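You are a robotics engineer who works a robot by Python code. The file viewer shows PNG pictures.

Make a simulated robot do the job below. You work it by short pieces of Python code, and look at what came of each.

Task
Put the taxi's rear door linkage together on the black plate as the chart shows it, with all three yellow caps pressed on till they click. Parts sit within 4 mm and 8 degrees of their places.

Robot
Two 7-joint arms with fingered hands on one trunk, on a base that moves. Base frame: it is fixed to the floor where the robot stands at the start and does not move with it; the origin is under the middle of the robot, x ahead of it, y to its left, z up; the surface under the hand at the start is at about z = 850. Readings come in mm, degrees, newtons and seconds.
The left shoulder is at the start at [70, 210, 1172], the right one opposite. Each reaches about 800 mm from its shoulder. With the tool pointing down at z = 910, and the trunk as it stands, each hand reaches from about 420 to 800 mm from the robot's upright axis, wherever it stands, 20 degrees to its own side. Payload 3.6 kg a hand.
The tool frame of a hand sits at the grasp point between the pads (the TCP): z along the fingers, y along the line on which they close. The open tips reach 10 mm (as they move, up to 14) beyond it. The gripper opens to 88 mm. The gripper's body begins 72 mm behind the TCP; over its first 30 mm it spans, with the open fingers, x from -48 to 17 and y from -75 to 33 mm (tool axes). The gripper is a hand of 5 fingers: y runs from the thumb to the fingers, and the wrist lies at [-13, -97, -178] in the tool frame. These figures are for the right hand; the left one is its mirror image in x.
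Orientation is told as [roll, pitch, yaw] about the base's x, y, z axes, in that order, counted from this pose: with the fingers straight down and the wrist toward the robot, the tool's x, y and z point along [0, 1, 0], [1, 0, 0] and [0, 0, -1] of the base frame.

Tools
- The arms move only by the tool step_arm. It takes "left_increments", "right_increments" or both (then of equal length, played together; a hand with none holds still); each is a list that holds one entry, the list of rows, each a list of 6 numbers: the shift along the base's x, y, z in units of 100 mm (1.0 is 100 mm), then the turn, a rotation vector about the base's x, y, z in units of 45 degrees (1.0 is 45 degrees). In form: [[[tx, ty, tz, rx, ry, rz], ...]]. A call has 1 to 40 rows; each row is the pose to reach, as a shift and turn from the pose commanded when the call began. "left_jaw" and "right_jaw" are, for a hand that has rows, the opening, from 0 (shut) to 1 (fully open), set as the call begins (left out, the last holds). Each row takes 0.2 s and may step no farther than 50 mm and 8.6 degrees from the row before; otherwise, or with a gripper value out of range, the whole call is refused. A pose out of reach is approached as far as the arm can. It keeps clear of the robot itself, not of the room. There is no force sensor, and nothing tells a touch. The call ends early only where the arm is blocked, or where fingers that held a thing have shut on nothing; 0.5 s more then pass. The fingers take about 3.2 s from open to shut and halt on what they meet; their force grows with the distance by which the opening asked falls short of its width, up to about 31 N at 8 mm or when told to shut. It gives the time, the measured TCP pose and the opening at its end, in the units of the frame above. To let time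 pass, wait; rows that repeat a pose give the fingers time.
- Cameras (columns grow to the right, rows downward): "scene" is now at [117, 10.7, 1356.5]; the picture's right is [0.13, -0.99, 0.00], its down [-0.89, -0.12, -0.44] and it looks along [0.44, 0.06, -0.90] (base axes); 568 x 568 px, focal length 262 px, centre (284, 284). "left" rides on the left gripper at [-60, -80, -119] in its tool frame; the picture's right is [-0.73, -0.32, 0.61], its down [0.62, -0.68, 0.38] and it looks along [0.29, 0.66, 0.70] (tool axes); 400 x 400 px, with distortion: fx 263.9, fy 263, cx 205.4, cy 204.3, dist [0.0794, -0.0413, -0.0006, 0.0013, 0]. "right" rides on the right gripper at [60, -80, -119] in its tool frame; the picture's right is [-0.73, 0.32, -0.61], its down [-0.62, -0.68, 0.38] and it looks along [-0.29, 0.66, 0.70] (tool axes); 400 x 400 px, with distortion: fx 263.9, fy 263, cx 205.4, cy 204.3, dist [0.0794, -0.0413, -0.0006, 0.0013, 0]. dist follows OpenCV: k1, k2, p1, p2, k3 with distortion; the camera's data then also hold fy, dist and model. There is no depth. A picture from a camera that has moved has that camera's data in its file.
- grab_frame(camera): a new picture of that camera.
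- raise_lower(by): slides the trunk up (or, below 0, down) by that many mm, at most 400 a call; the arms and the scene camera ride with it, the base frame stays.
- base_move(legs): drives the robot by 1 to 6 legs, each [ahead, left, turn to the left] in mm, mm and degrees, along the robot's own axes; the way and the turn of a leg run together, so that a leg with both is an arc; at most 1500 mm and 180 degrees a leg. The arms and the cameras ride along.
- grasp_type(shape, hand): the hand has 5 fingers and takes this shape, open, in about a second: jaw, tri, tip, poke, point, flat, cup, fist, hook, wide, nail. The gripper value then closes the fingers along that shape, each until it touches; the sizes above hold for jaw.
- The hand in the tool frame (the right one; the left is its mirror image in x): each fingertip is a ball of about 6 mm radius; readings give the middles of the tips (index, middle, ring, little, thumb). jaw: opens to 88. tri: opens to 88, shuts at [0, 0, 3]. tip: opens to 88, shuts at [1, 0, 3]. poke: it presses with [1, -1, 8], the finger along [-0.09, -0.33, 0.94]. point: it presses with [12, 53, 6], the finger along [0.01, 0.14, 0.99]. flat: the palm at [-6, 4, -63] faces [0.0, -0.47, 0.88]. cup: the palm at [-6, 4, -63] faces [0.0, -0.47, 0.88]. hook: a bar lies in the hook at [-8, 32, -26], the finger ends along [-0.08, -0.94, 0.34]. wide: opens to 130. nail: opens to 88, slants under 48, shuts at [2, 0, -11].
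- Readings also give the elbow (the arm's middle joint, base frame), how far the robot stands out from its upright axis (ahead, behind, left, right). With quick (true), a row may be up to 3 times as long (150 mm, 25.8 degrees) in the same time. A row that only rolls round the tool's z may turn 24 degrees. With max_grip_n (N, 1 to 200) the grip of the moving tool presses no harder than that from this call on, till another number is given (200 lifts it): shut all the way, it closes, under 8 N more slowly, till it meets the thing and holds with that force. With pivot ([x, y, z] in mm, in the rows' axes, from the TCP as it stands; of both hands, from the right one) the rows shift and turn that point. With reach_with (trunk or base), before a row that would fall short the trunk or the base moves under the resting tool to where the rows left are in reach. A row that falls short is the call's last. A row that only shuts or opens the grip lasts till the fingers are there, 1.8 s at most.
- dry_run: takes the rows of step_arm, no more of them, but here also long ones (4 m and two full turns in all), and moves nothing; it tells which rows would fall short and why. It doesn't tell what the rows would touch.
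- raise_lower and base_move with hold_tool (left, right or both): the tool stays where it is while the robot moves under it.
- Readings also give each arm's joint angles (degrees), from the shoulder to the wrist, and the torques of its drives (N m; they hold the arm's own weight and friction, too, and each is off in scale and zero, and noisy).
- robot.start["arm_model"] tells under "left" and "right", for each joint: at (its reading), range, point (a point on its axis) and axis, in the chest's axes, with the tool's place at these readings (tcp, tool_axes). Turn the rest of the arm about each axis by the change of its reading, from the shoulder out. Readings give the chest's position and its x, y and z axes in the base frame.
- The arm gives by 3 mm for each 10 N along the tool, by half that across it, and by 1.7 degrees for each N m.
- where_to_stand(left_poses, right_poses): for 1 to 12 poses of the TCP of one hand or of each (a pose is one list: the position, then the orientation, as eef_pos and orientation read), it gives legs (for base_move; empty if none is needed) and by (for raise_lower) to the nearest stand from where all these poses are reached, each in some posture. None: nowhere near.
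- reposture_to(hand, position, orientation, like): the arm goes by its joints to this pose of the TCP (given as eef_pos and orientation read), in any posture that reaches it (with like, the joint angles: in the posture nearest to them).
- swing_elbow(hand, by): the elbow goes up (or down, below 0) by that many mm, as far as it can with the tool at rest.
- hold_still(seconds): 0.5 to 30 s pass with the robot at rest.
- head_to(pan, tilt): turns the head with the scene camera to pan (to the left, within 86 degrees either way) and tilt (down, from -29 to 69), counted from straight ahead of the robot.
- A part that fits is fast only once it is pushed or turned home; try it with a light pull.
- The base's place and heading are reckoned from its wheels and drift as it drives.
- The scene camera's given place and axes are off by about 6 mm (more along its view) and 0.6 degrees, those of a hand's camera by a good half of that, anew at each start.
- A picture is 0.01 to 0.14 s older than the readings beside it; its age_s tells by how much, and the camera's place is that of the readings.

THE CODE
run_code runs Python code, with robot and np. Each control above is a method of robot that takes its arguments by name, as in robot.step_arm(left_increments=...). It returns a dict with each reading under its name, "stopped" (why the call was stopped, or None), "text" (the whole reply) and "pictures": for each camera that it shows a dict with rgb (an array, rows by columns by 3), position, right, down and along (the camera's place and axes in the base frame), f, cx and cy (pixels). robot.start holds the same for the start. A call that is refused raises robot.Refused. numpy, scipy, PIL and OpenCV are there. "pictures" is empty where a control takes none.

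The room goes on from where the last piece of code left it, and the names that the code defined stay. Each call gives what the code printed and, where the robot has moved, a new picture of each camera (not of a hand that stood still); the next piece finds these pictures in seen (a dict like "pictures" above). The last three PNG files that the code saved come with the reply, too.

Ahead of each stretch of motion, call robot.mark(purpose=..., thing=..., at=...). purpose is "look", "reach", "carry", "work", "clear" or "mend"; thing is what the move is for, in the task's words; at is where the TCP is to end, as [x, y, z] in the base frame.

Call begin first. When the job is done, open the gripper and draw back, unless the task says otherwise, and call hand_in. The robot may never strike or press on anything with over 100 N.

Request:
begin()

```text
The code runs in /workdir/runs/start0.
time_s: 0.0
left_eef_pos: [379.6, 422.4, 1121.4]
left_orientation: [0.1, 0.1, 0.0]
left_gripper_width: 87.8
left_shape: jaw
left_fingertips: [[-5.7, 48.9, 2.2], [9.0, 49.3, 3.0], [23.2, 50.3, -0.8], [36.4, 47.4, -15.6], [0.2, -49.6, 0.7]]
left_joint angles: [38.6, 123.8, -31.4, 124.1, 107.7, -49.4, 17.3]
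left_joint torques: [1.61, 8.51, 4.39, -3.52, -0.13, 0.47, -0.03]
left_elbow: [-9.7, 473.8, 1312.1]
right_eef_pos: [469.4, 73.0, 1192.9]
right_orientation: [0.0, 0.2, 0.1]
right_gripper_width: 87.8
right_shape: jaw
right_fingertips: [[4.6, 48.8, 2.1], [-8.3, 49.5, 2.5], [-22.9, 50.2, 0.2], [-35.8, 48.4, -16.0], [1.0, -50.2, 0.8]]
right_joint angles: [132.2, 8.4, -99.6, 94.5, -85.5, 80.8, -94.6]
right_joint torques: [11.4, 2.75, 4.71, -3.09, -0.61, 0.1, 0.01]
right_elbow: [299.7, -223.9, 1373.3]
trunk travel left (down, up): [-708.0, 232.0]
robot x, y, heading: [3.3, -2.0, 0.1]
stands out: [533.0, 267.0, 547.0, 281.0]
chest position: [2.8, 2.6, 1171.5]
chest axes: [[1.0, 0.0, -0.0018], [0.0, 1.0, -0.0016], [0.0018, 0.0016, 1.0]]
head pan, tilt: [7.5, 63.5]
at 0 s; pictures: scene, right, left
```

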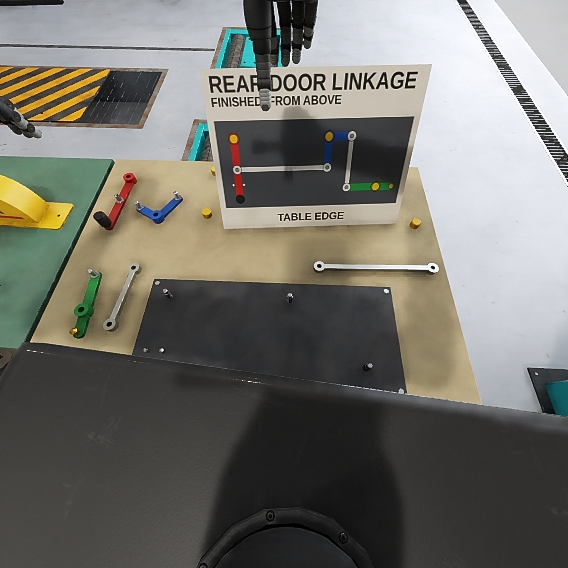

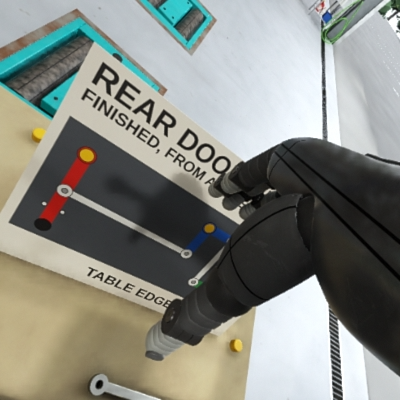

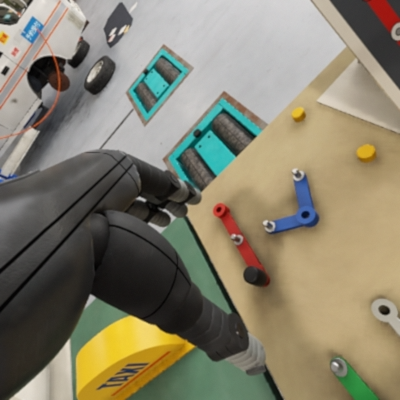

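```python
import cv2
from PIL import Image
S=robot.start
print([k for k in S.keys()])
for c,p in S['pictures'].items():
    print(c,{k:(v if k!='rgb' else v.shape) for k,v in p.items()})
print(S['arm_model'])
def crop(p,x0,y0,x1,y1,s,name):
    im=p['rgb'] if isinstance(p,dict) else p
    im=np.asarray(im)[y0:y1,x0:x1]
    im=cv2.resize(im,None,fx=s,fy=s,interpolation=cv2.INTER_CUBIC)
    Image.fromarray(im).save(name)
sc=S['pictures']['scene']
crop(sc,190,50,450,240,4,'a.png')
crop(sc,50,150,250,350,5,'b.png')
crop(sc,120,230,460,410,3,'c.png')
```

```text
['stopped', 'text', 'time_s', 'left_eef_pos', 'left_orientation', 'left_gripper_width', 'left_shape', 'left_fingertips', 'left_joint angles', 'left_joint torques', 'left_elbow', 'right_eef_pos', 'right_orientation', 'right_gripper_width', 'right_shape', 'right_fingertips', 'right_joint angles', 'right_joint torques', 'right_elbow', 'trunk travel left (down, up)', 'robot x, y, heading', 'stands out', 'chest position', 'chest axes', 'head pan, tilt', 'pictures', 'arm_model']
scene {'position': array([ 117. ,   10.7, 1356.5]), 'right': array([ 0.1301, -0.9915,  0.0014]), 'down': array([-0.8883, -0.1172, -0.444 ]), 'along': array([ 0.4404,  0.0565, -0.896 ]), 'f': 262.2, 'cx': 284.0, 'cy': 284.0, 'age_s': 0.033, 'rgb': (568, 568, 3)}
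right {'position': array([ 388.6,  133.8, 1311. ]), 'right': array([ 0.3235, -0.7257,  0.6073]), 'down': array([-0.6812, -0.624 , -0.3828]), 'along': array([ 0.6567, -0.2898, -0.6962]), 'f': 263.9, 'cx': 205.4, 'cy': 204.3, 'fy': 263.0, 'dist': array([ 0.0794, -0.0413, -0.0006,  0.0013,  0.    ]), 'model': 'radial', 'age_s': 0.015, 'rgb': (400, 400, 3)}
left {'position': array([ 300.2,  362.4, 1239.6]), 'right': array([-0.3251, -0.725 , -0.6072]), 'down': array([-0.6808,  0.6251, -0.3819]), 'along': array([ 0.6564,  0.2891, -0.6967]), 'f': 263.9, 'cx': 205.4, 'cy': 204.3, 'fy': 263.0, 'dist': array([ 0.0794, -0.0413, -0.0006,  0.0013,  0.    ]), 'model': 'radial', 'age_s': 0.05, 'rgb': (400, 400, 3)}
{'left': {'at': [38.6, 123.77, -31.37, 124.07, 107.66, -49.43, 17.29], 'range': [[-66.0, 170.0], [-23.0, 147.0], [-147.0, 147.0], [2.0, 144.0], [-164.0, 164.0], [-81.0, 81.0], [-172.0, 172.0]], 'point': [[67.9, 140.4, 0.5], [67.9, 208.4, 0.6], [35.9, 284.8, 40.7], [-11.4, 471.6, 139.8], [85.9, 475.3, 146.0], [278.2, 430.6, 130.0], [311.4, 430.7, 86.1]], 'axis': [[0.0, -1.0, -0.0016], [0.7804, -0.001, 0.6253], [0.3476, -0.8305, -0.4352], [0.0376, 0.4761, -0.8786], [-0.9708, 0.2258, 0.0809], [-0.2371, -0.9543, -0.1819], [-0.6039, -0.0019, 0.797]], 'slides': [False, False, False, False, False, False, False], 'tcp': [375.5, 418.4, -47.6], 'tool_axes': [[0.0002, 1.0, 0.0026], [1.0, -0.0002, 0.0026], [0.0026, 0.0025, -1.0]]}, 'right': {'at': [132.21, 8.38, -99.57, 94.51, -85.53, 80.8, -94.64], 'range': [[-66.0, 170.0], [-23.0, 147.0], [-147.0, 147.0], [2.0, 144.0], [-164.0, 164.0], [-81.0, 81.0], [-172.0, 172.0]], 'point': [[67.9, -144.3, 0.0], [67.9, -212.2, -0.1], [135.3, -225.7, 61.2], [298.7, -228.9, 203.4], [335.4, -139.2, 215.5], [367.0, 55.7, 200.3], [400.2, 55.8, 156.4]],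 'axis': [[0.0, -1.0, -0.0016], [0.6731, 0.0012, -0.7395], [0.7316, -0.1468, 0.6657], [-0.6458, 0.1632, 0.7458], [0.16, 0.9841, -0.0769], [-0.7946, 0.0821, -0.6016], [0.6038, 0.002, -0.7972]], 'slides': [False, False, False, False, False, False, False], 'tcp': [464.4, 68.7, 22.7], 'tool_axes': [[-0.0001, 1.0, 0.0024], [1.0, 0.0001, 0.0025], [0.0025, 0.0024, -1.0]]}}
at 0 s; pictures: a.png, b.png, c.png
```

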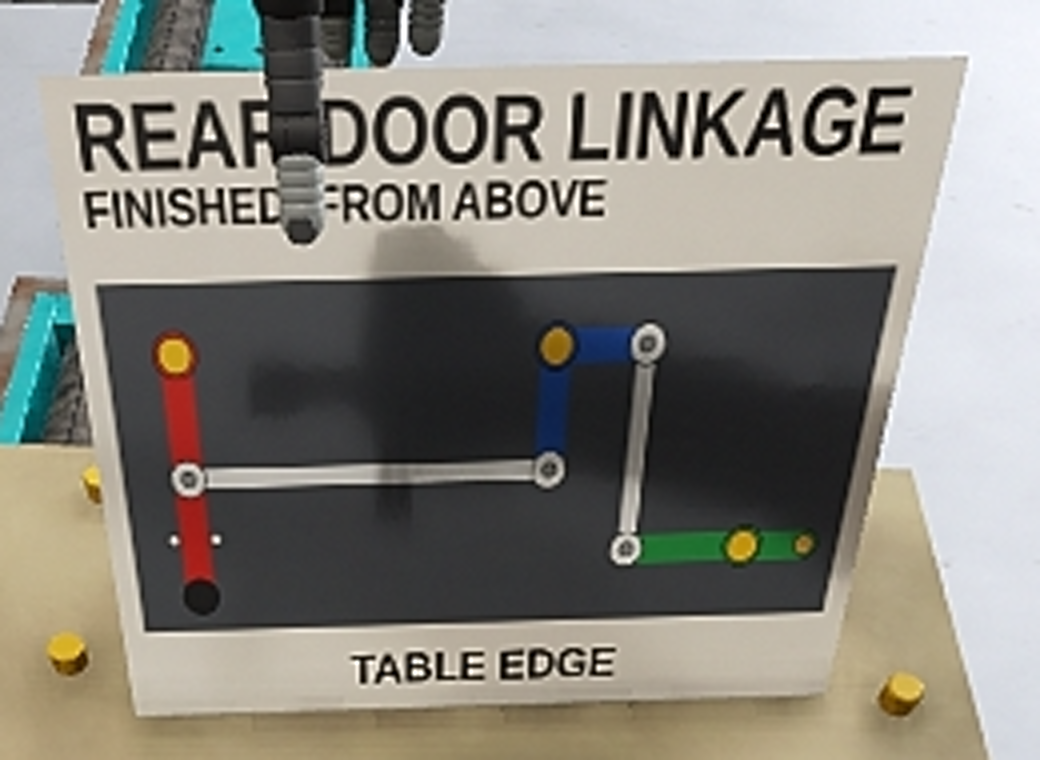

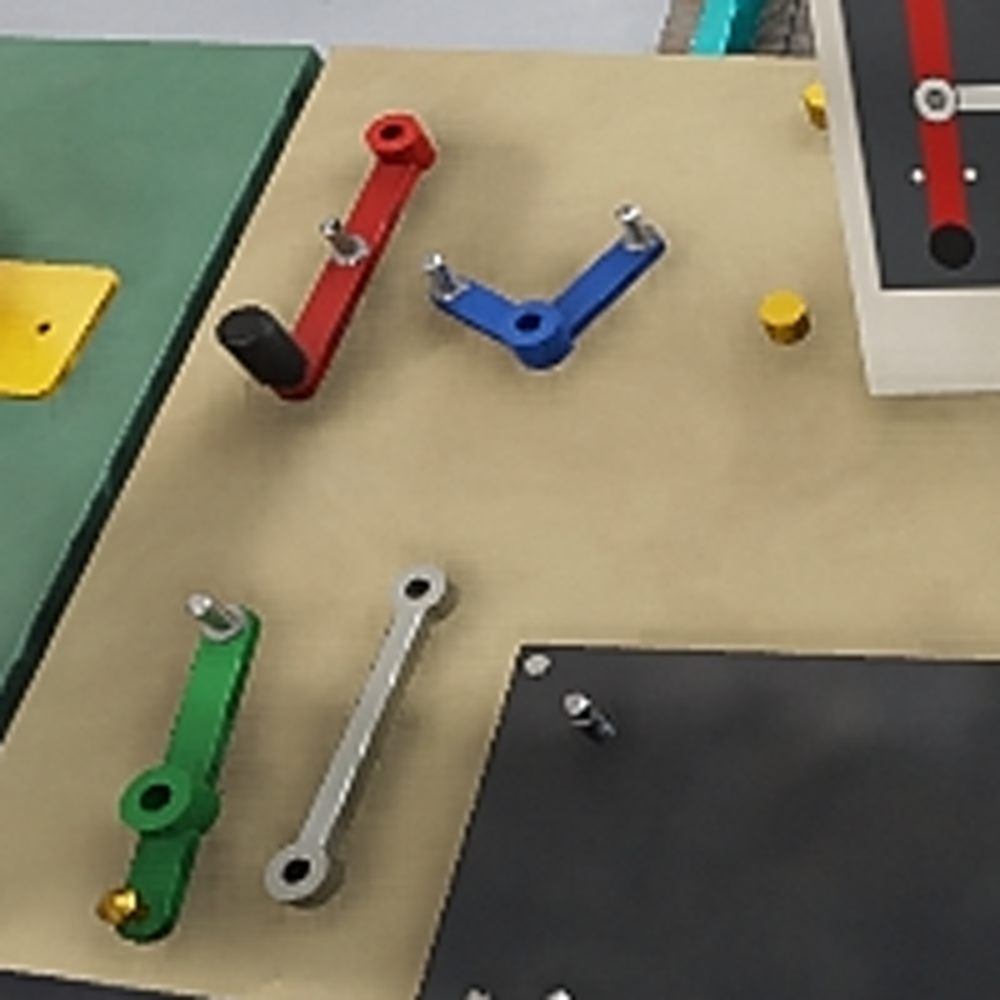

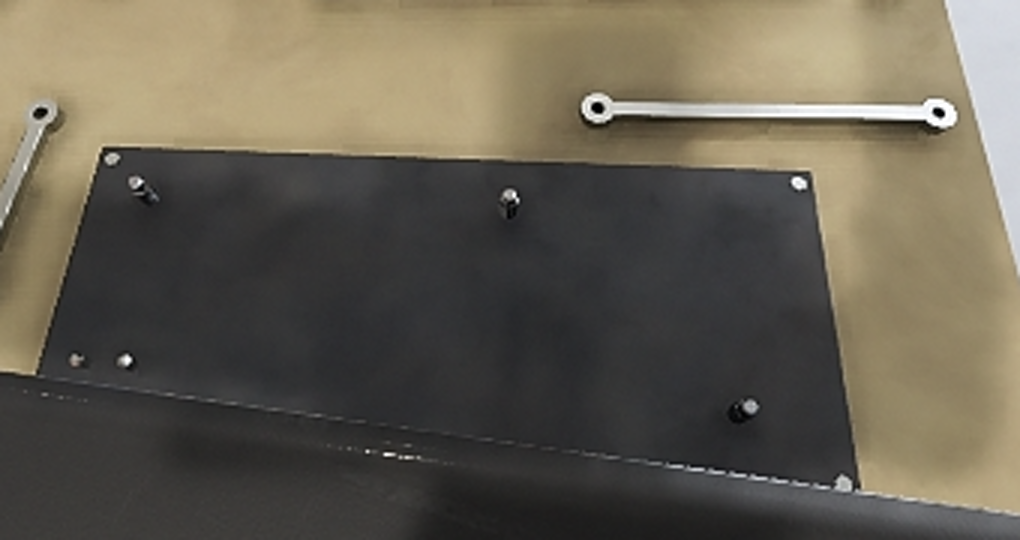

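```python
def ray(p,u,v):
    if 'dist' in p and p.get('dist') is not None:
        K=np.array([[p['f'],0,p['cx']],[0,p['fy'],p['cy']],[0,0,1.]])
        xy=cv2.undistortPoints(np.array([[[u,v]]],float),K,np.array(p['dist'],float))[0,0]
    else:
        xy=[(u-p['cx'])/p['f'],(v-p['cy'])/p['f']]
    d=np.array(p['right'])*xy[0]+np.array(p['down'])*xy[1]+np.array(p['along'])
    return np.array(p['position'],float),d/np.linalg.norm(d)
def onz(p,u,v,z):
    o,d=ray(p,u,v); return o+d*(z-o[2])/d[2]
def proj(p,X):
    X=np.atleast_2d(np.array(X,float))-np.array(p['position'])
    c=np.stack([X@p['right'],X@p['down'],X@p['along']],1)
    x=c[:,0]/c[:,2];y=c[:,1]/c[:,2]
    if 'dist' in p and p.get('dist') is not None:
        k1,k2,p1,p2,k3=p['dist'];r2=x*x+y*y;f=1+k1*r2+k2*r2*r2
        x,y=x*f+2*p1*x*y+p2*(r2+2*x*x),y*f+p1*(r2+2*y*y)+2*p2*x*y
        return np.stack([x*p['f']+p['cx'],y*p['fy']+p['cy']],1)
    return np.stack([x*p['f']+p['cx'],y*p['f']+p['cy']],1)
def tri(obs):
    A=np.zeros((3,3));b=np.zeros(3);R=[]
    for p,u,v in obs:
        o,d=ray(p,u,v);M=np.eye(3)-np.outer(d,d);A+=M;b+=M@o;R.append((o,M))
    X=np.linalg.solve(A,b)
    return X,[round(float(np.linalg.norm(M@(X-o))),1) for o,M in R]
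np.set_printoptions(precision=1,suppress=True,linewidth=160)
L0=S['pictures']['left'];R0=S['pictures']['right']
for n,(u,v) in dict(redhub=(128,176.5),redknob=(100,216),bluehub=(156,214),bluep1=(137,203),bluep2=(176,193),greenhub=(81,309.5),greenpin=(90,271),l1a=(133.5,267.5),l1b=(109,324),l2a=(319,266),l2b=(433,267.7),cap1=(206.6,212),cap2=(415.5,222),cap3=(213,170),pl1=(154.5,279),pl2=(390,287.5),pl3=(406,393),postA=(169,297),postB=(289.7,300),postC=(366,368),st1=(145.5,350),st2=(161.7,350),chartL=(224,229),chartR=(396,224),tabFL=(116,159),tabFR=(417,167)).items():
    print(n,onz(sc,u,v,850),onz(sc,u,v,870))
crop(L0,180,80,400,400,4,'a.png')
crop(R0,0,0,400,400,3,'b.png')
```

```text
redhub [632.3 502.8 850. ] [611.9 483.4 870. ]
redknob [492.4 517.8 850. ] [477.6 497.7 870. ]
bluehub [516.7 382.9 850. ] [500.9 368.2 870. ]
bluep1 [545.  443.2 850. ] [528.1 426.1 870. ]
bluep2 [591.2 355.6 850. ] [572.5 342.  870. ]
greenhub [253.4 448.5 850. ] [248.1 431.2 870. ]
greenpin [341.7 471.4 850. ] [332.8 453.2 870. ]
l1a [362.8 379.7 850. ] [353.1 365.1 870. ]
l1b [231.5 378.4 850. ] [227.  363.9 870. ]
l2a [420.6 -29.  850. ] [408.6 -27.4 870. ]
l2b [ 449.5 -281.   850. ] [ 436.4 -269.5  870. ]
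cap1 [539.4 260.1 850. ] [522.7 250.3 870. ]
cap2 [ 575.7 -254.   850. ] [ 557.6 -243.6  870. ]
cap3 [686.9 281.4 850. ] [664.4 270.7 870. ]
pl1 [341.2 323.4 850. ] [332.3 311.1 870. ]
pl2 [ 387.4 -183.7  850. ] [ 376.7 -176.   870. ]
pl3 [ 178.7 -202.   850. ] [ 176.3 -193.6  870. ]
postA [304.1 278.4 850. ] [296.7 267.8 870. ]
postB [330.5  26.  850. ] [322.   25.3 870. ]
postC [ 212.9 -131.4  850. ] [ 209.1 -125.8  870. ]
st1 [191.4 287.3 850. ] [188.4 276.4 870. ]
st2 [195.4 256.5 850. ] [192.3 246.8 870. ]
chartL [493.5 204.9 850. ] [478.6 197.2 870. ]
chartR [ 563.2 -206.4  850. ] [ 545.5 -197.8  870. ]
tabFL [693.9 563.3 850. ] [671.2 541.5 870. ]
tabFR [ 772.9 -275.6  850. ] [ 747.  -264.3  870. ]
at 0 s; pictures: a.png, b.png
```

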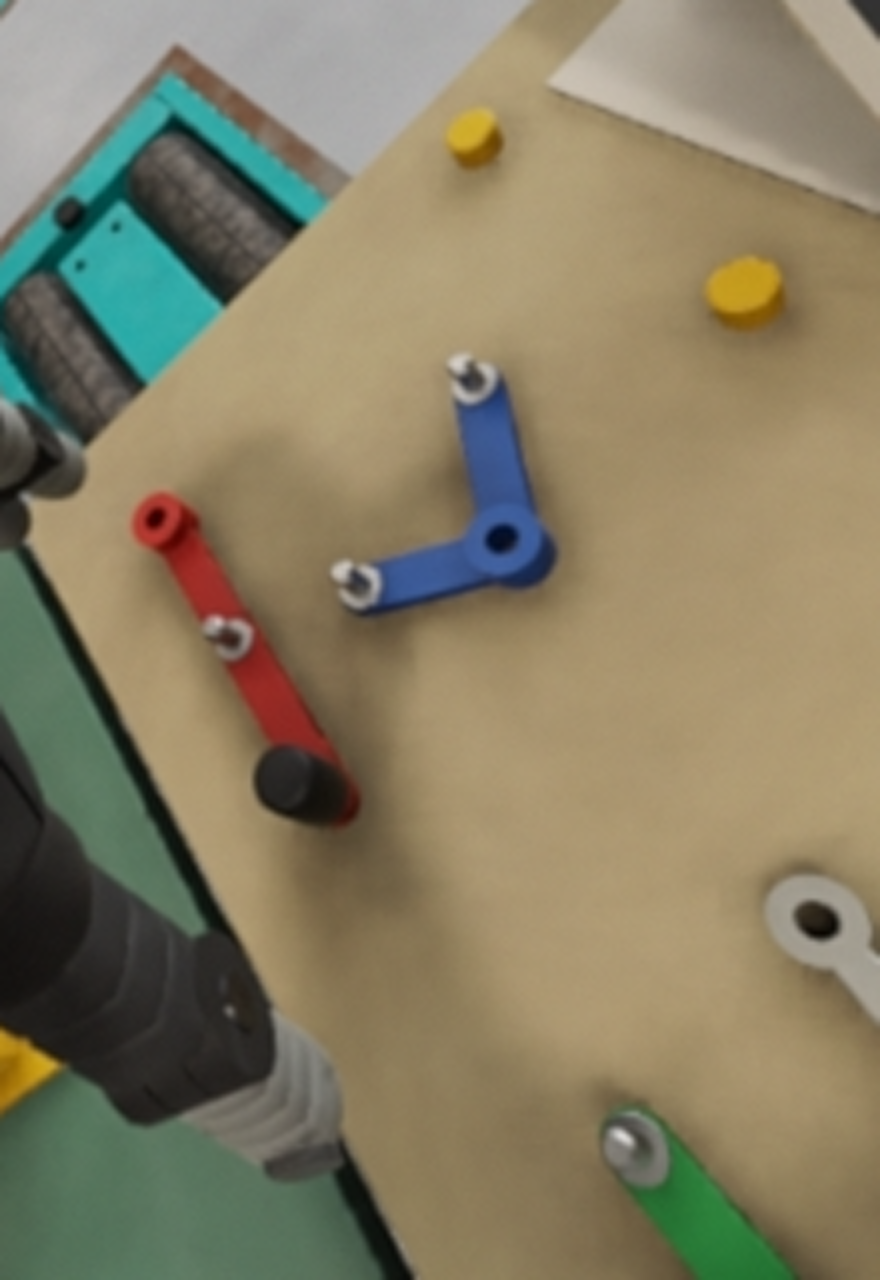

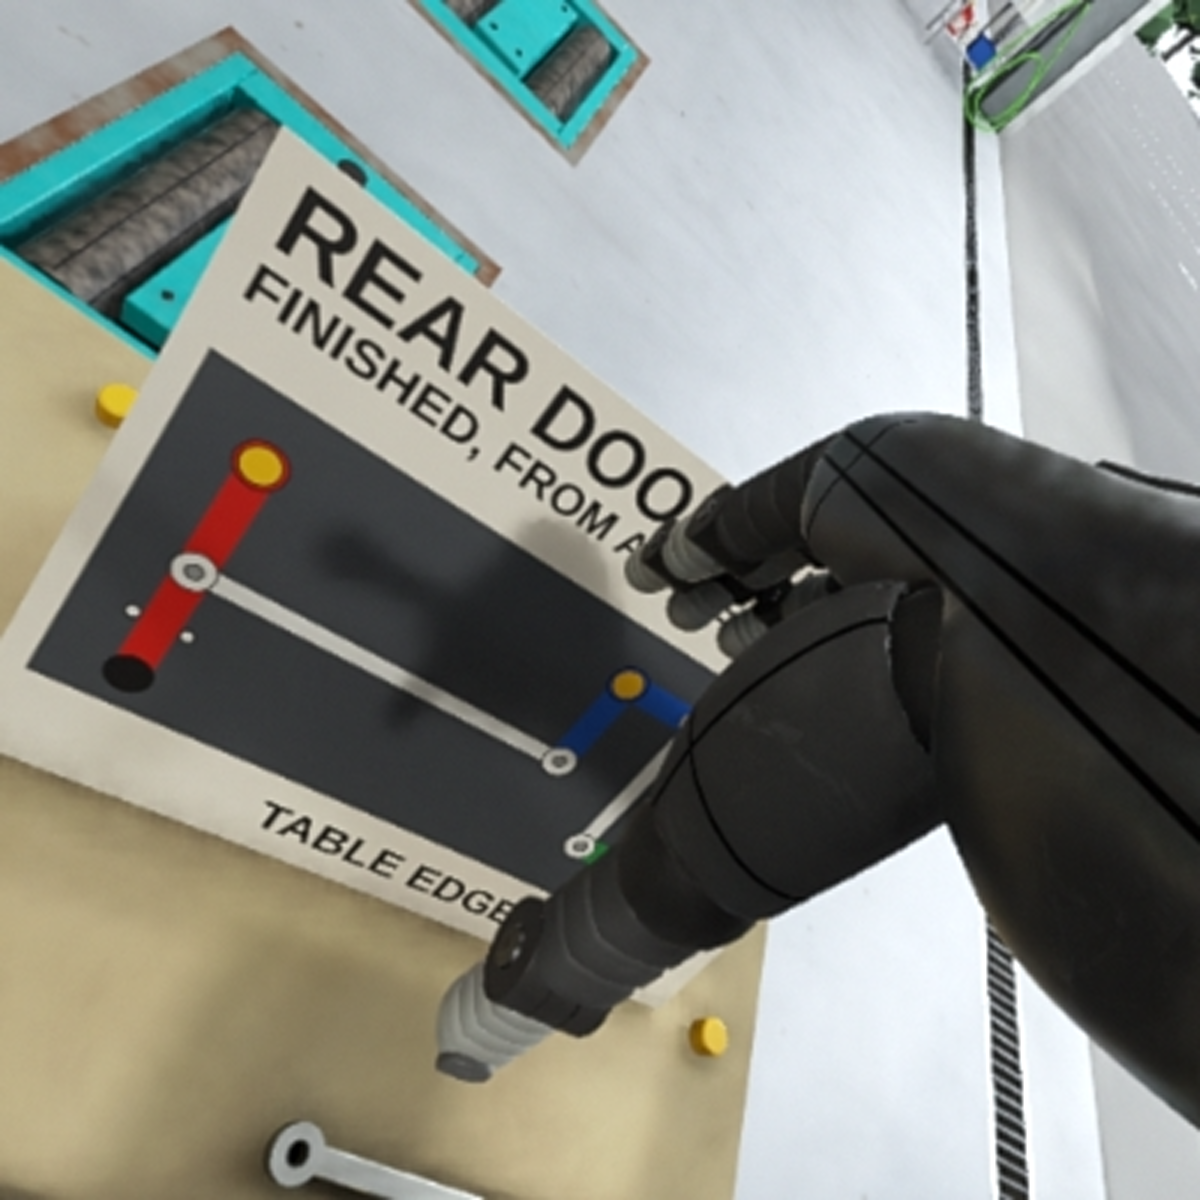

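```python
def c2(x,y,x0,y0,s): return (x0+(x+0.5)/s-0.5,y0+(y+0.5)/s-0.5)
sb=lambda x,y:(sc,)+c2(x,y,50,150,5)
la=lambda x,y:(L0,)+c2(x,y,180,80,4)
rb=lambda x,y:(R0,)+c2(x,y,0,0,3)
sa=lambda x,y:(sc,)+c2(x,y,190,50,4)
scc=lambda x,y:(sc,)+c2(x,y,120,230,3)
for n,o in dict(redhub=[sb(391,132),la(156,517)],knob=[sb(245,328),la(285,778)],redpin=[sb(330,226),la(213,627)],bluehub=[sb(531,321),la(501,538)],bp1=[sb(434,263),la(342,571)],bp2=[sb(628,212),la(458,364)],cap1=[sb(783,308),la(744,287)],l1a=[sb(418,587),la(816,919)],gpin=[sb(199,604),la(619,1145)],l2a=[scc(597,107),rb(297,1154)],cap2=[sa(903,686),rb(709,1033)],cap3=[la(472,132),rb(117,400)],chTL=[sa(40,76),rb(280,126)],chBR=[sa(826,694),rb(650,1006)],chy=[sa(174,355),rb(260,464)],chb=[sa(556,346),rb(628,684)],chk=[sa(201,596),rb(128,673)],chg=[sa(625,549),rb(580,846)]).items():
    print(n,*tri(o))
```

```text
redhub [631.3 501.4 852.8] [0.1, 0.1]
knob [471.3 494.2 878. ] [2.0, 2.0]
redpin [555.2 498.9 859.8] [0.6, 0.6]
bluehub [510.7 379.2 855.9] [1.5, 1.5]
bp1 [537.7 436.7 860.4] [0.7, 0.7]
bp2 [580.2 348.6 864.7] [0.2, 0.2]
cap1 [536.  259.2 855. ] [1.3, 1.3]
l1a [359.1 379.  854.1] [3.0, 3.0]
gpin [332.6 458.8 867.7] [2.9, 2.9]
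l2a [418.3 -27.2 855.9] [0.6, 0.6]
cap2 [ 575.9 -252.6  852.8] [0.1, 0.1]
cap3 [677.4 279.7 867.4] [2.5, 2.5]
chTL [ 670.5  246.3 1094.9] [3.8, 3.8]
chBR [ 574.1 -210.3  839.5] [1.2, 1.2]
chy [ 610.3  183.4 1002.8] [2.2, 2.2]
chb [ 641.   -15.  1006.5] [1.0, 1.0]
chk [543.2 170.5 902.8] [2.2, 2.2]
chg [594.2 -69.7 921.1] [0.7, 0.7]
at 0 s; pictures: none, as the robot has not moved
```

```python
from scipy.spatial.transform import Rotation as Rot
from scipy.optimize import least_squares
AM=S['arm_model']
R00=np.array([[0,1,0],[1,0,0],[0,0,-1.]]).T
def rpy2R(o): return Rot.from_euler('xyz',o,degrees=True).as_matrix()@R00
def R2rpy(R): return Rot.from_matrix(R@R00.T).as_euler('xyz',degrees=True)
def rodr(a,t):
    K=np.array([[0,-a[2],a[1]],[a[2],0,-a[0]],[-a[1],a[0],0]]);return np.eye(3)+np.sin(t)*K+(1-np.cos(t))*K@K
AMn={h:dict(at=np.array(AM[h]['at']),rng=np.array(AM[h]['range']),pt=np.array(AM[h]['point']),ax=np.array([np.array(a)/np.linalg.norm(a) for a in AM[h]['axis']]),tcp=np.array(AM[h]['tcp']),T=np.array(AM[h]['tool_axes']).T) for h in AM}
def fk(h,q,jac=False):
    m=AMn[h];R=np.eye(3);t=np.zeros(3);P=[];A=[]
    for i in range(7):
        p=R@m['pt'][i]+t;a=R@m['ax'][i];P.append(p);A.append(a)
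        Ri=rodr(a,np.radians(q[i]-m['at'][i]));R=Ri@R;t=Ri@(t-p)+p
    x=R@m['tcp']+t
    if jac:
        P=np.array(P);A=np.array(A)
        return x,R@m['T'],P,np.vstack([np.cross(A,x-P).T,A.T*200])
    return x,R@m['T'],np.array(P)
def ik(h,x,R,q0,it=60,marg=3):
    m=AMn[h];q=np.array(q0,float);lo=m['rng'][:,0]+marg;hi=m['rng'][:,1]-marg;mid=(lo+hi)/2;half=(hi-lo)/2
    for k in range(it):
        xx,RR,P,J=fk(h,q,True)
        e=np.r_[x-xx,200*Rot.from_matrix(R@RR.T).as_rotvec()]
        Jp=J.T@np.linalg.inv(J@J.T+np.eye(6)*100)
        dq=np.degrees(Jp@e)
        if k<it-12:
            s=(q-mid)/half; dq+=(np.eye(7)-Jp@J)@(-8*s**5)
        q=np.clip(q+dq*min(1,20/max(1e-9,abs(dq).max())),lo,hi)
    xx,RR,P=fk(h,q);e=np.r_[x-xx,200*Rot.from_matrix(R@RR.T).as_rotvec()]
    return q,np.linalg.norm(e),min((q-lo).min(),(hi-q).min())+marg,P
import time
t0=time.time()
seeds=[AMn['left']['at'],np.array([40,40,-40,80,40,-30,0.]),np.array([70,30,-80,70,-40,-30,0.])]
for cz in (1172,1280,1380):
    print('chest z',cz)
    for pos in [(300,300),(300,0),(400,-100),(450,200),(450,450),(550,0),(580,300),(680,250)]:
        s=''
        for yaw in range(-195,121,15):
            best=0
            for q0 in seeds:
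                q,e,mg,P=ik('left',np.array([pos[0],pos[1],855-cz]),rpy2R([0,0,yaw]),q0,it=35)
                if e<1: best=max(best,mg)
                if best>9: break
            s+= '.' if best==0 else str(min(9,int(best/5)))
        print(pos,s[:7],s[7:13],s[13:19],s[19:])
    print(time.time()-t0)
```

```text
chest z 1172
(300, 300) .00.114 43210. ...... ...
(300, 0) 1222333 2110.. ...... .11
(400, -100) ...1234 4432.. ...... ...
(450, 200) ...1122 345542 1..... .0.
(450, 450) ....... 024698 7652.. 10.
(550, 0) .....12 344421 ...... ...
(580, 300) ....... 123444 31.... ...
(680, 250) ....... ...355 320... ...
2.9830126762390137
chest z 1280
(300, 300) 0.02236 765433 22210. ..0
(300, 0) 1223345 544311 110... .11
(400, -100) ...1234 554311 0..... ...
(450, 200) ..12213 467775 3100.. .00
(450, 450) ....... 125799 996410 111
(550, 0) ......2 456643 20.... ...
(580, 300) ....... .24566 542100 0..
(680, 250) ....... ....47 7543.. ...
5.615941286087036
chest z 1380
(300, 300) 0112356 899877 642321 011
(300, 0) 2223457 888643 1321.. .00
(400, -100) ....245 666653 21.... ...
(450, 200) ...1323 579998 642210 .00
(450, 450) ....... ..4699 998631 212
(550, 0) ....... .45665 4310.. ...
(580, 300) ....... ...489 976422 ...
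(680, 250) ....... ...... ...... ...
8.102658987045288
at 0 s; pictures: none, as the robot has not moved
```

```python
src=np.array([c2(97,285,190,50,4),c2(896,266,190,50,4),c2(823,609,190,50,4),c2(145,631,190,50,4)],np.float32)
W,H=520,220
dst=np.array([[0,0],[W,0],[W,H],[0,H]],np.float32)
Hm=cv2.getPerspectiveTransform(src,dst)
for n,(x,y) in dict(A=(174,355),rp=(188.5,480),knob=(201,596),s1=(174,540),s2=(216,539),B=(556,346),bl=(548,469),bs=(648,343),gp=(625,549),C=(742,546),gk=(803.5,544)).items():
    print(n,cv2.perspectiveTransform(np.array([[c2(x,y,190,50,4)]],np.float32),Hm)[0,0])
def ortho(p,z,x0,x1,y0,y1,s):
    xs=np.arange(x1,x0,-1/s);ys=np.arange(y1,y0,-1/s)
    X,Y=np.meshgrid(xs,ys,indexing='ij')
    P=np.stack([X.ravel(),Y.ravel(),np.full(X.size,z)],1)
    uv=proj(p,P)
    c=(P-p['position']);cz=c@p['along'];bad=cz<0.6*np.linalg.norm(c,axis=1)*(1 if 'dist' in p else 0.5)
    uv[bad]=-100
    uv=uv.reshape(X.shape+(2,)).astype(np.float32)
    return cv2.remap(np.asarray(p['rgb']),uv[...,0],uv[...,1],cv2.INTER_CUBIC)
Image.fromarray(ortho(sc,850,100,800,-350,700,1.2)).save('a.png')
Image.fromarray(ortho(L0,850,100,800,-350,700,1.2)).save('b.png')
print(S['text'])
g=robot.grab_frame(camera='scene');print(g.keys(),g['text'])
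print(np.abs(g['pictures']['scene']['rgb'].astype(float)-sc['rgb']).mean())
```

```text
A [44.3 39.9]
rp [ 45.  116.1]
knob [ 45.  195.6]
s1 [ 29.9 155.6]
s2 [ 60.2 155.8]
B [299.3  40.3]
bl [299.4 115.7]
bs [361.4  40. ]
gp [360.8 171.4]
C [448.4 171.9]
gk [494.7 171.8]
time_s: 0.0
left_eef_pos: [379.6, 422.4, 1121.4]
left_orientation: [0.1, 0.1, 0.0]
left_gripper_width: 87.8
left_shape: jaw
left_fingertips: [[-5.7, 48.9, 2.2], [9.0, 49.3, 3.0], [23.2, 50.3, -0.8], [36.4, 47.4, -15.6], [0.2, -49.6, 0.7]]
left_joint angles: [38.6, 123.8, -31.4, 124.1, 107.7, -49.4, 17.3]
left_joint torques: [1.61, 8.51, 4.39, -3.52, -0.13, 0.47, -0.03]
left_elbow: [-9.7, 473.8, 1312.1]
right_eef_pos: [469.4, 73.0, 1192.9]
right_orientation: [0.0, 0.2, 0.1]
right_gripper_width: 87.8
right_shape: jaw
right_fingertips: [[4.6, 48.8, 2.1], [-8.3, 49.5, 2.5], [-22.9, 50.2, 0.2], [-35.8, 48.4, -16.0], [1.0, -50.2, 0.8]]
right_joint angles: [132.2, 8.4, -99.6, 94.5, -85.5, 80.8, -94.6]
right_joint torques: [11.4, 2.75, 4.71, -3.09, -0.61, 0.1, 0.01]
right_elbow: [299.7, -223.9, 1373.3]
trunk travel left (down, up): [-708.0, 232.0]
robot x, y, heading: [3.3, -2.0, 0.1]
stands out: [533.0, 267.0, 547.0, 281.0]
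chest position: [2.8, 2.6, 1171.5]
chest axes: [[1.0, 0.0, -0.0018], [0.0, 1.0, -0.0016], [0.0018, 0.0016, 1.0]]
head pan, tilt: [7.5, 63.5]
dict_keys(['stopped', 'text', 'taken', 'pictures']) taken
0.796297444290154
at 0 s; pictures: a.png, b.png
```

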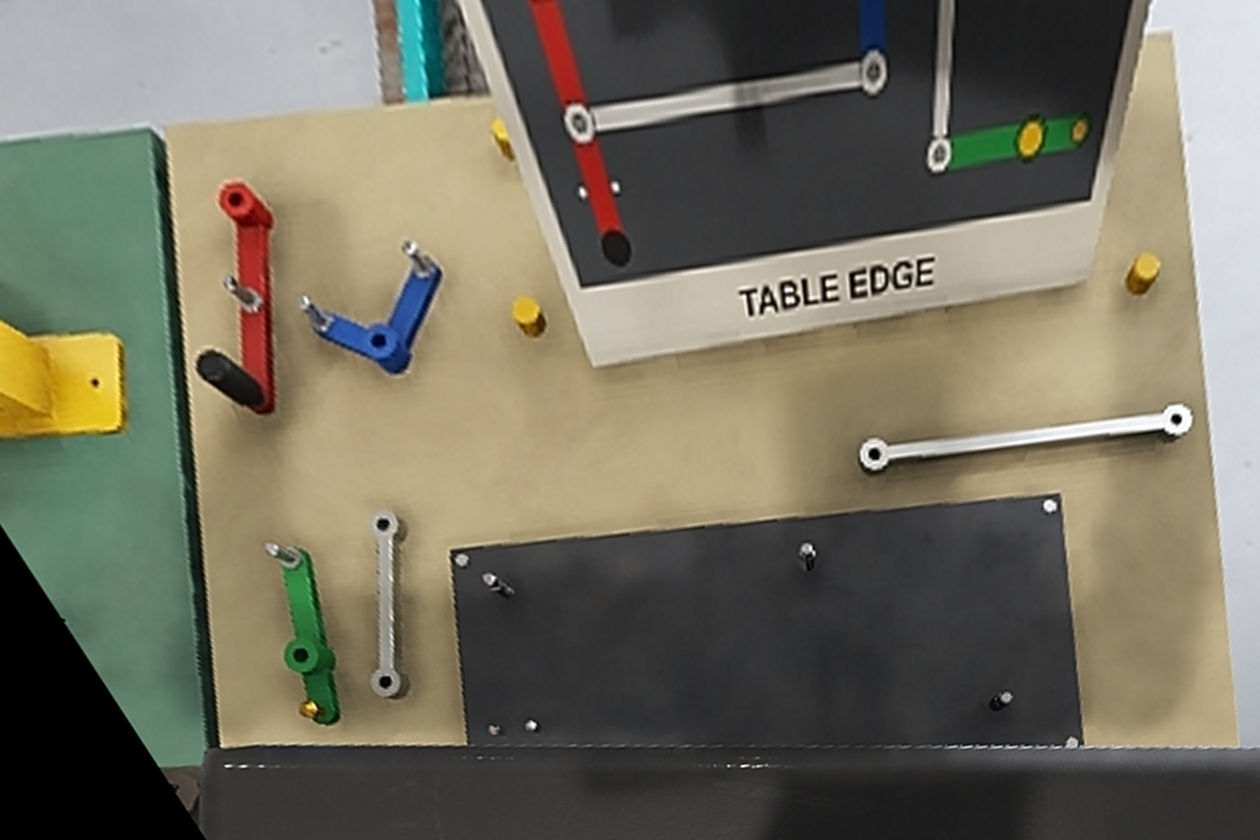

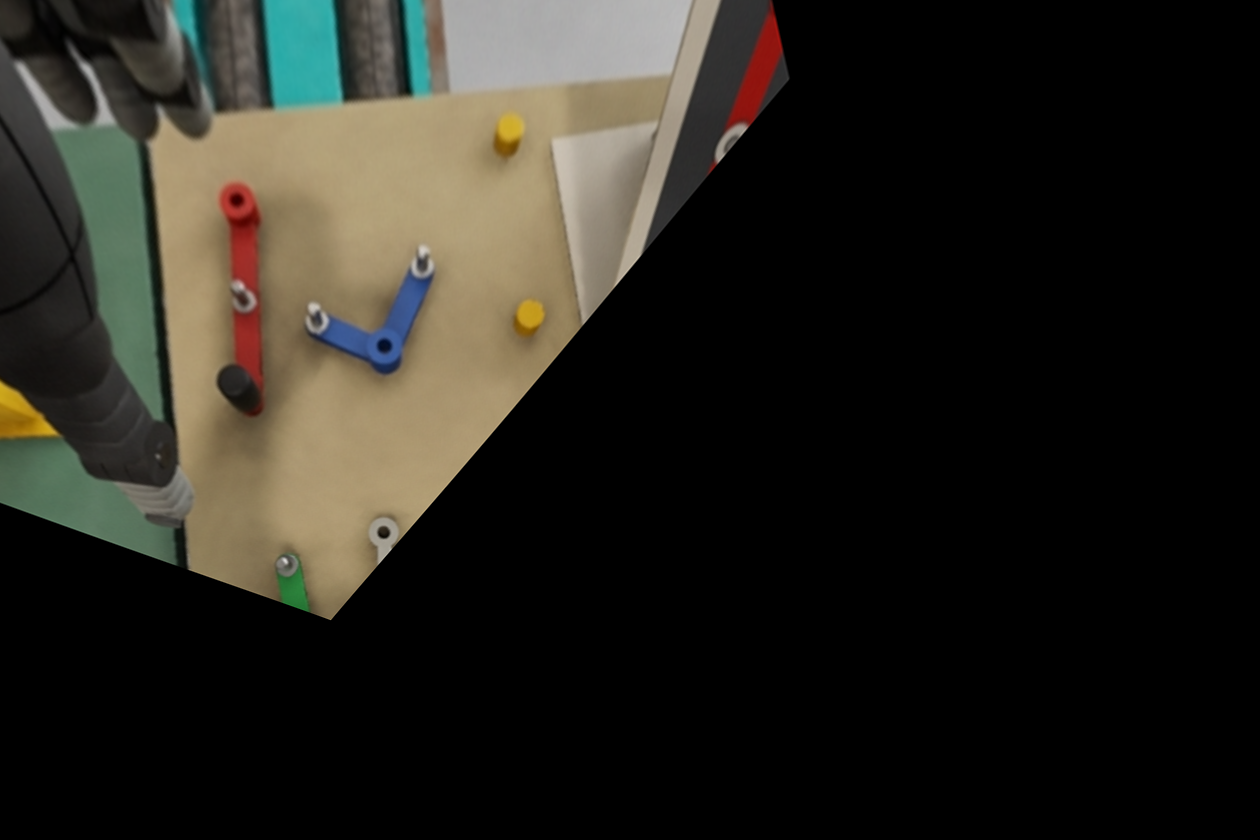

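```python
poses={'rP':('left',560,490,845,-88),'rT':('left',232,272,855,-85),'bP':('left',527,415,845,-25),'bT':('left',334,-14,855,-175),'gP':('left',292,447,845,-81),'gT':('left',209,-91,855,5),'sP':('left',295,379,845,-90),'sT':('left',271,-41,870,-85),'lP':('right',435,-155,845,6),'lT':('right',242,145,870,5),'lPl':('left',435,-155,845,6),'lTl':('left',242,145,870,5),'c1':('left',536,259,850,0),'c3':('left',690,278,850,0),'c2':('right',576,-253,850,0)}
def mirror(h,x,yaw):
    return (x,yaw) if h=='left' else (np.array([x[0],-x[1]-3.8,x[2]]),-yaw)
def marg(st,ps):
    h,x,y,z,yaw=ps;bx,by,th,cz=st
    v=Rot.from_euler('z',-th,degrees=True).apply([x-bx,y-by,z-cz]);v,yw=mirror(h,v,yaw-th)
    best=0
    for q0 in seeds:
        q,e,mg,P=ik('left',v,rpy2R([0,0,yw]),q0,it=32)
        if e<1: best=max(best,mg)
        if best>15:break
    return best
print(' '*24,' '.join('%3s'%k for k in poses))
t0=time.time()
for cz in (1270,1340,1390):
  for bx,by,th in [(0,0,0),(0,100,0),(0,200,0),(-60,0,0),(-60,100,0),(-60,200,0),(-60,150,-20),(-30,100,-20),(-30,50,-20),(-120,0,0),(-120,-100,0),(-200,0,0),(-200,100,0)]:
    st=(bx,by,th,cz)
    print('%-24s'%str(st),' '.join('%3d'%marg(st,p) for p in poses.values()))
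print(time.time()-t0)
```

```text
rP  rT  bP  bT  gP  gT  sP  sT  lP  lT lPl lTl  c1  c3  c2
(0, 0, 0, 1270)            0  20  41  10  21   9  34  21  15   4   0   0  24  35  25
(0, 100, 0, 1270)          0  12  39   5  36   0  32  18  29   9   0   9  16  33  32
(0, 200, 0, 1270)         12  11  31   0  26   0  24  17  37   6   0   8   9  21  39
(-60, 0, 0, 1270)          0  28  33   4  25   7  26  22  17   3   4   4  27   0  28
(-60, 100, 0, 1270)        0  20  34   0  37   0  34  22  27   6   0   6  18   0  35
(-60, 200, 0, 1270)        0  19  33   0  36   0  34  16  41   4   0   6  15   0  33
(-60, 150, -20, 1270)      0  10  55   7  17   0  29  20  28   4   0   7  16  33   0
(-30, 100, -20, 1270)      0  10  53  14  39   0  23  19  24   7   0   3  21  31  30
(-30, 50, -20, 1270)       0  14  43  16  42   3  32  18  21   8   0   0  31  34  29
(-120, 0, 0, 1270)         0  38   0   0  15   5  17  23  21   0   0   0  31   0  34
(-120, -100, 0, 1270)      0  31   0   4   0   6   7  25  15   0   8  12  37   0  29
(-200, 0, 0, 1270)         0  24   0   0   5   3  11  24  26   0   0   0   0   0   0
(-200, 100, 0, 1270)       0  26   0   0  23   0  15  25  32   0   0   0   0   0   0
(0, 0, 0, 1340)            0  32  45  10  16  13  30  31  25  10   5  14  35   0  35
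(0, 100, 0, 1340)          0  25  49   4  31   3  44  27  38  14   0  15  26   0  43
(0, 200, 0, 1340)          0  24  42   0  39   0  37  15  49  16   0  12  21   0  42
(-60, 0, 0, 1340)          0  40  18  10  24  12  28  31  27   9   0  16  38   0  42
(-60, 100, 0, 1340)        0  33  43   0  38   0  36  29  38  12   0  13  32   0  34
(-60, 200, 0, 1340)        0  32  42   0  45   0  38  13  51  14   0  11  27   0   0
(-60, 150, -20, 1340)      0  24  68   5  47   0  23  29  39  14   0  12  26   0   0
(-30, 100, -20, 1340)      0  23  51  14  51   3  43  30  34  14   4  14  31  39   0
(-30, 50, -20, 1340)       0  27  31  16  37   8  51  30  32  13   8  13  38  36   0
(-120, 0, 0, 1340)         0  41   0   0  17  10  17  30  31   9   0  14  34   0   0
(-120, -100, 0, 1340)      0  33   0   0   0  13   0  32  27   0  15  23   0   0   0
(-200, 0, 0, 1340)         0  27   0   0   0   9   0  29  37  10   0  14   0   0   0
(-200, 100, 0, 1340)       0  31   0   0  15   0  15  20  44  11   0  10   0   0   0
(0, 0, 0, 1390)            0  43  33   5  19  16  29  41  33  13   0  25  43   0  45
(0, 100, 0, 1390)          0  36  56   0  30   3  46  32  45  19   0  21  35   0  46
(0, 200, 0, 1390)          0  35  52   0  49   0  48  13  60  24   0  16  30   0   0
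(-60, 0, 0, 1390)          0  51   0   0  21  14  26  39  36  12   0  24  46   0  21
(-60, 100, 0, 1390)        0  43  28   0  37   3  36  29  46  18   0  19  37   0   0
(-60, 200, 0, 1390)        0  43  43   0  45   0  41  10  59  22   0  15  25   0   0
(-60, 150, -20, 1390)      0  35  51   0  33   0  27  38  39  16   0  16  35   0   0
(-30, 100, -20, 1390)      0  34  55  13  49   5  36  39  41  20   0  19  38   0   0
(-30, 50, -20, 1390)       0  38  38   9  40  10  29  40  37  16  10  23  44   0   0
(-120, 0, 0, 1390)         0  41   0   0   0  13  15  37  41  12   0  16   0   0   0
(-120, -100, 0, 1390)      0  31   0   0   0  19   0  38  31   0   7  28   0   0   0
(-200, 0, 0, 1390)         0  27   0   0   0  14   0  32  16   9   0  21   0   0   0
(-200, 100, 0, 1390)       0  33   0   0   0   0  20  13   0  17   0  19   0   0   0
7.72511625289917
at 0 s; pictures: none, as the robot has not moved
```

```python
def P6(k):
    h,x,y,z,yaw=poses[k];return [x,y,z,0,0,yaw]
def wts(ks):
    l=[P6(k) for k in ks if poses[k][0]=='left'];r=[P6(k) for k in ks if poses[k][0]=='right']
    kw={}
    if l:kw['left_poses']=l
    if r:kw['right_poses']=r
    o=robot.where_to_stand(**kw);print(ks,o['text'].replace('\n',' | '))
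t0=time.time()
for k in poses: wts([k])
for ks in (['gP','gT'],['rP','rT'],['bP','bT'],['sP','sT'],['lP','lT'],['rP','rT','bP','bT'],['rP','rT','bP','bT','gP','gT','sP','sT']): wts(ks)
print(time.time()-t0)
```

```text
['rP'] legs: [[75.0, 150.0, 0.0]] | by: -100.0
['rT'] legs: [] | by: 0.0
['bP'] legs: [] | by: 0.0
['bT'] legs: [] | by: 0.0
['gP'] legs: [] | by: 0.0
['gT'] legs: [] | by: 200.0
['sP'] legs: [] | by: 0.0
['sT'] legs: [] | by: 0.0
['lP'] legs: [] | by: 0.0
['lT'] legs: [[-75.0, 0.0, 0.0]] | by: 0.0
['lPl'] legs: [] | by: 0.0
['lTl'] legs: [] | by: 100.0
['c1'] legs: [] | by: 0.0
['c3'] legs: [[75.0, 0.0, 0.0]] | by: 0.0
['c2'] legs: [] | by: 0.0
['gP', 'gT'] legs: [[-150.0, 75.0, 0.0]] | by: 0.0
['rP', 'rT'] legs: [[75.0, 150.0, 0.0], [0.0, 0.0, -15.0]] | by: 100.0
['bP', 'bT'] legs: [] | by: 0.0
['sP', 'sT'] legs: [] | by: 0.0
['lP', 'lT'] legs: [[-75.0, 0.0, 0.0]] | by: 0.0
['rP', 'rT', 'bP', 'bT'] legs: [[75.0, 150.0, 0.0], [0.0, 0.0, -15.0]] | by: 100.0
['rP', 'rT', 'bP', 'bT', 'gP', 'gT', 'sP', 'sT'] legs: None | by: None
10.566975355148315
at 0 s; pictures: scene
```

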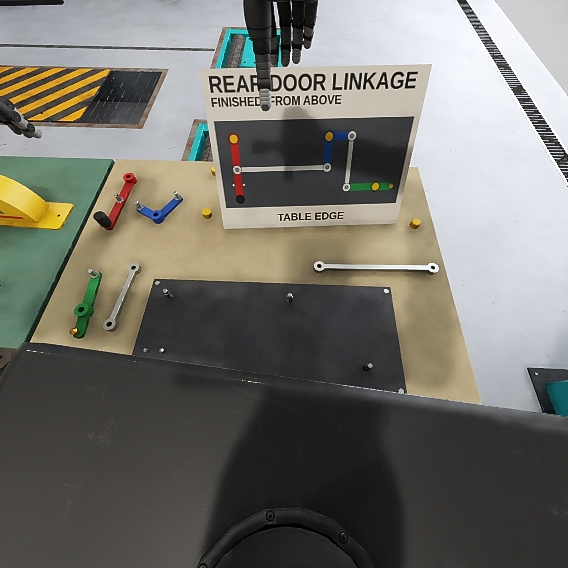

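```python
ST={'last':S}
CMD={h:[np.array(S[h+'_eef_pos'],float),rpy2R(S[h+'_orientation'])] for h in('left','right')}
def meas(h,r=None):
    r=r or ST['last'];return np.array(r[h+'_eef_pos'],float),rpy2R(r[h+'_orientation'])
def resync():
    for h in CMD: CMD[h]=list(meas(h))
def Y(yaw): return rpy2R([0,0,yaw])
def mkrows(h,wps,v=35,w=7.0,ease=True,blend=0.0):
    p0,R0_=CMD[h];P=[p0]+[np.array(a,float) for a,b in wps];Rs=[R0_]
    for a,b in wps: Rs.append(Rs[-1] if b is None else (Y(b) if np.isscalar(b) else b))
    DP=[];DQ=[]
    for i in range(len(wps)):
        rv=Rot.from_matrix(Rs[i+1]@Rs[i].T).as_rotvec()
        L=max(np.linalg.norm(P[i+1]-P[i])/v,np.degrees(np.linalg.norm(rv))/w,0.05)
        n=int(np.ceil(L*20))
        for k in range(n):
            s=k/n;DP.append(P[i]+(P[i+1]-P[i])*s);DQ.append(Rot.from_matrix(Rot.from_rotvec(rv*s).as_matrix()@Rs[i]@R0_.T).as_quat())
    DP.append(P[-1]);DQ.append(Rot.from_matrix(Rs[-1]@R0_.T).as_quat())
    DP=np.array(DP);DQ=np.array(DQ)
    for i in range(1,len(DQ)):
        if DQ[i]@DQ[i-1]<0:DQ[i]*=-1
    D=np.hstack([DP,DQ]);N=len(D)
    if blend>0:
        k=int(blend*20);D=np.array([D[i-min(k,i,N-1-i):i+min(k,i,N-1-i)+1].mean(0) for i in range(N)])
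    L=(N-1)/20
    if ease and L>1.5:
        n=int(np.ceil(L+2));sp=np.minimum(1,np.minimum(np.arange(1,n+1),np.arange(n,0,-1))/3)
        while sp.sum()<L: n+=1;sp=np.minimum(1,np.minimum(np.arange(1,n+1),np.arange(n,0,-1))/3)
    else: n=int(np.ceil(L));sp=np.ones(n)
    ss=np.cumsum(sp)/sp.sum()*(N-1)
    rows=[]
    for s in ss:
        d=np.array([np.interp(s,np.arange(N),D[:,j]) for j in range(7)])
        rows.append([float(x) for x in np.r_[(d[:3]-p0)/100,np.degrees(Rot.from_quat(d[3:]).as_rotvec())/45]])
    return rows,P[-1],Rs[-1]
def rep(h,r=None):
    r=r or ST['last']
    print('t',r['time_s'],'stopped',r['stopped'],'|',h,np.array(r[h+'_eef_pos']),np.array(r[h+'_orientation']),'cmd',CMD[h][0],R2rpy(CMD[h][1]),'w',r[h+'_gripper_width'])
    print('   q',np.array(r[h+'_joint angles']),'tq',list(np.round(r[h+'_joint torques'],2).tolist()),'elb',np.array(r[h+'_elbow']),'chest',np.array(r['chest position']))
def dry(h,wps,**k):
    rows,_,_=mkrows(h,wps,**k);o=robot.dry_run(**{h+'_increments':[rows]});print(len(rows),'rows:',o['text'])
def go(h,wps,jaw=None,grip=None,extra={},**k):
    rows,p,R=mkrows(h,wps,**k);assert len(rows)<=40,len(rows)
    kw={h+'_increments':[rows]};kw.update(extra)
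    if jaw is not None: kw[h+'_jaw']=float(np.clip(jaw/88,0,1))
    if grip is not None: kw['max_grip_n']=grip
    r=robot.step_arm(**kw);ST['last']=r;CMD[h]=[p,R]
    rep(h)
    pm,Rm=meas(h)
    if r['stopped'] or np.linalg.norm(pm-p)>6: print('!!',r['text'][:600])
    return r
def setjaw(h,jaw,grip=None,n=1):
    kw={h+'_increments':[[[0.]*6]*n],h+'_jaw':float(np.clip(jaw/88,0,1))}
    if grip is not None: kw['max_grip_n']=grip
    r=robot.step_arm(**kw);ST['last']=r;rep(h);print('   tips',r[h+'_fingertips'] if isinstance(r[h+'_fingertips'],list) else r[h+'_fingertips'].tolist());return r
PIC={'s0':dict(sc,r=S),'L0':dict(L0,r=S),'R0':dict(R0,r=S)}
def snap(cam,name,n=4):
    ps=[robot.grab_frame(camera=cam)['pictures'][cam] for i in range(n)]
    p=dict(ps[-1]);p['rgb']=np.mean([q['rgb'] for q in ps],0).round().astype(np.uint8);p['r']=ST['last'];p['cam']=cam;p['cmd']={h:[CMD[h][0].copy(),CMD[h][1].copy()] for h in CMD};PIC[name]=p;return p
dry('left',[([320,440,1020],-50),([285,447,930],-81),([285,447,848],-81)])
```

```text
16 rows: every row is in reach
left fingertips at the last pose, as now bent (base frame): [[286.0, 396.0, 847.0], [300.0, 398.0, 846.0], [314.0, 400.0, 849.0], [327.0, 404.0, 865.0], [276.0, 495.0, 848.0]]
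at 0 s; pictures: scene
```

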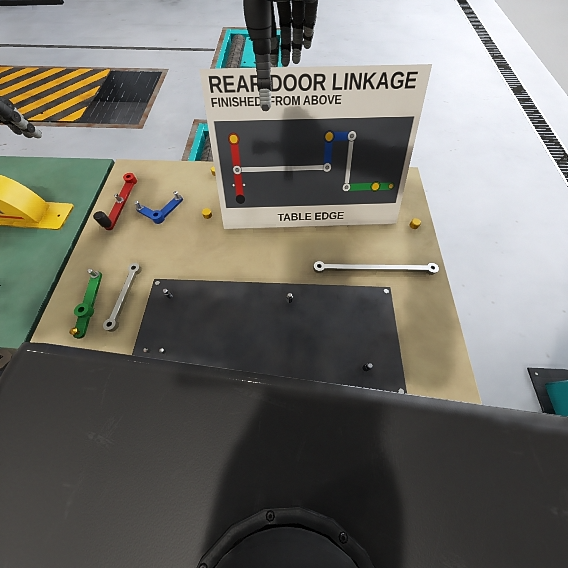

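```python
snap('scene','s0');snap('left','L0');snap('right','R0')
robot.mark(purpose='reach',thing='green lever',at=[286,447,848])
r=robot.grasp_type(shape='tri',hand='left');ST['last']=r;print(r['left_fingertips'])
r=go('left',[([320,440,1015],-50)],jaw=46)
print(r['left_fingertips'],list(r['pictures']))
p=snap('left','L1');s=snap('scene','s1')
crop(p,0,0,400,400,3,'a.png')
```

```text
[[-6.2, 47.8, 2.8], [7.1, 50.3, 3.6], [21.1, -7.2, -41.2], [30.9, -6.7, -47.4], [0.2, -49.6, 0.7]]
t 4.1 stopped None | left [ 320.4  438.7 1017.3] [ -0.3  -0.3 -50.2] cmd [ 320.  440. 1015.] [  0.   0. -50.] w 45.6
   q [ 62.6 116.3 -68.6 116.  131.2 -59.6 -59.9] tq [1.29, 6.37, 4.73, -1.1, 0.27, 0.28, 0.05] elb [ -24.   495.8 1234.6] chest [   2.6    2.8 1171.5]
[[-7.9, 29.1, 3.0], [6.8, 28.8, 2.9], [21.3, -6.1, -46.0], [30.9, -7.2, -51.4], [-0.4, -29.9, 1.8]] []
at 4 s; pictures: scene, left, a.png
```

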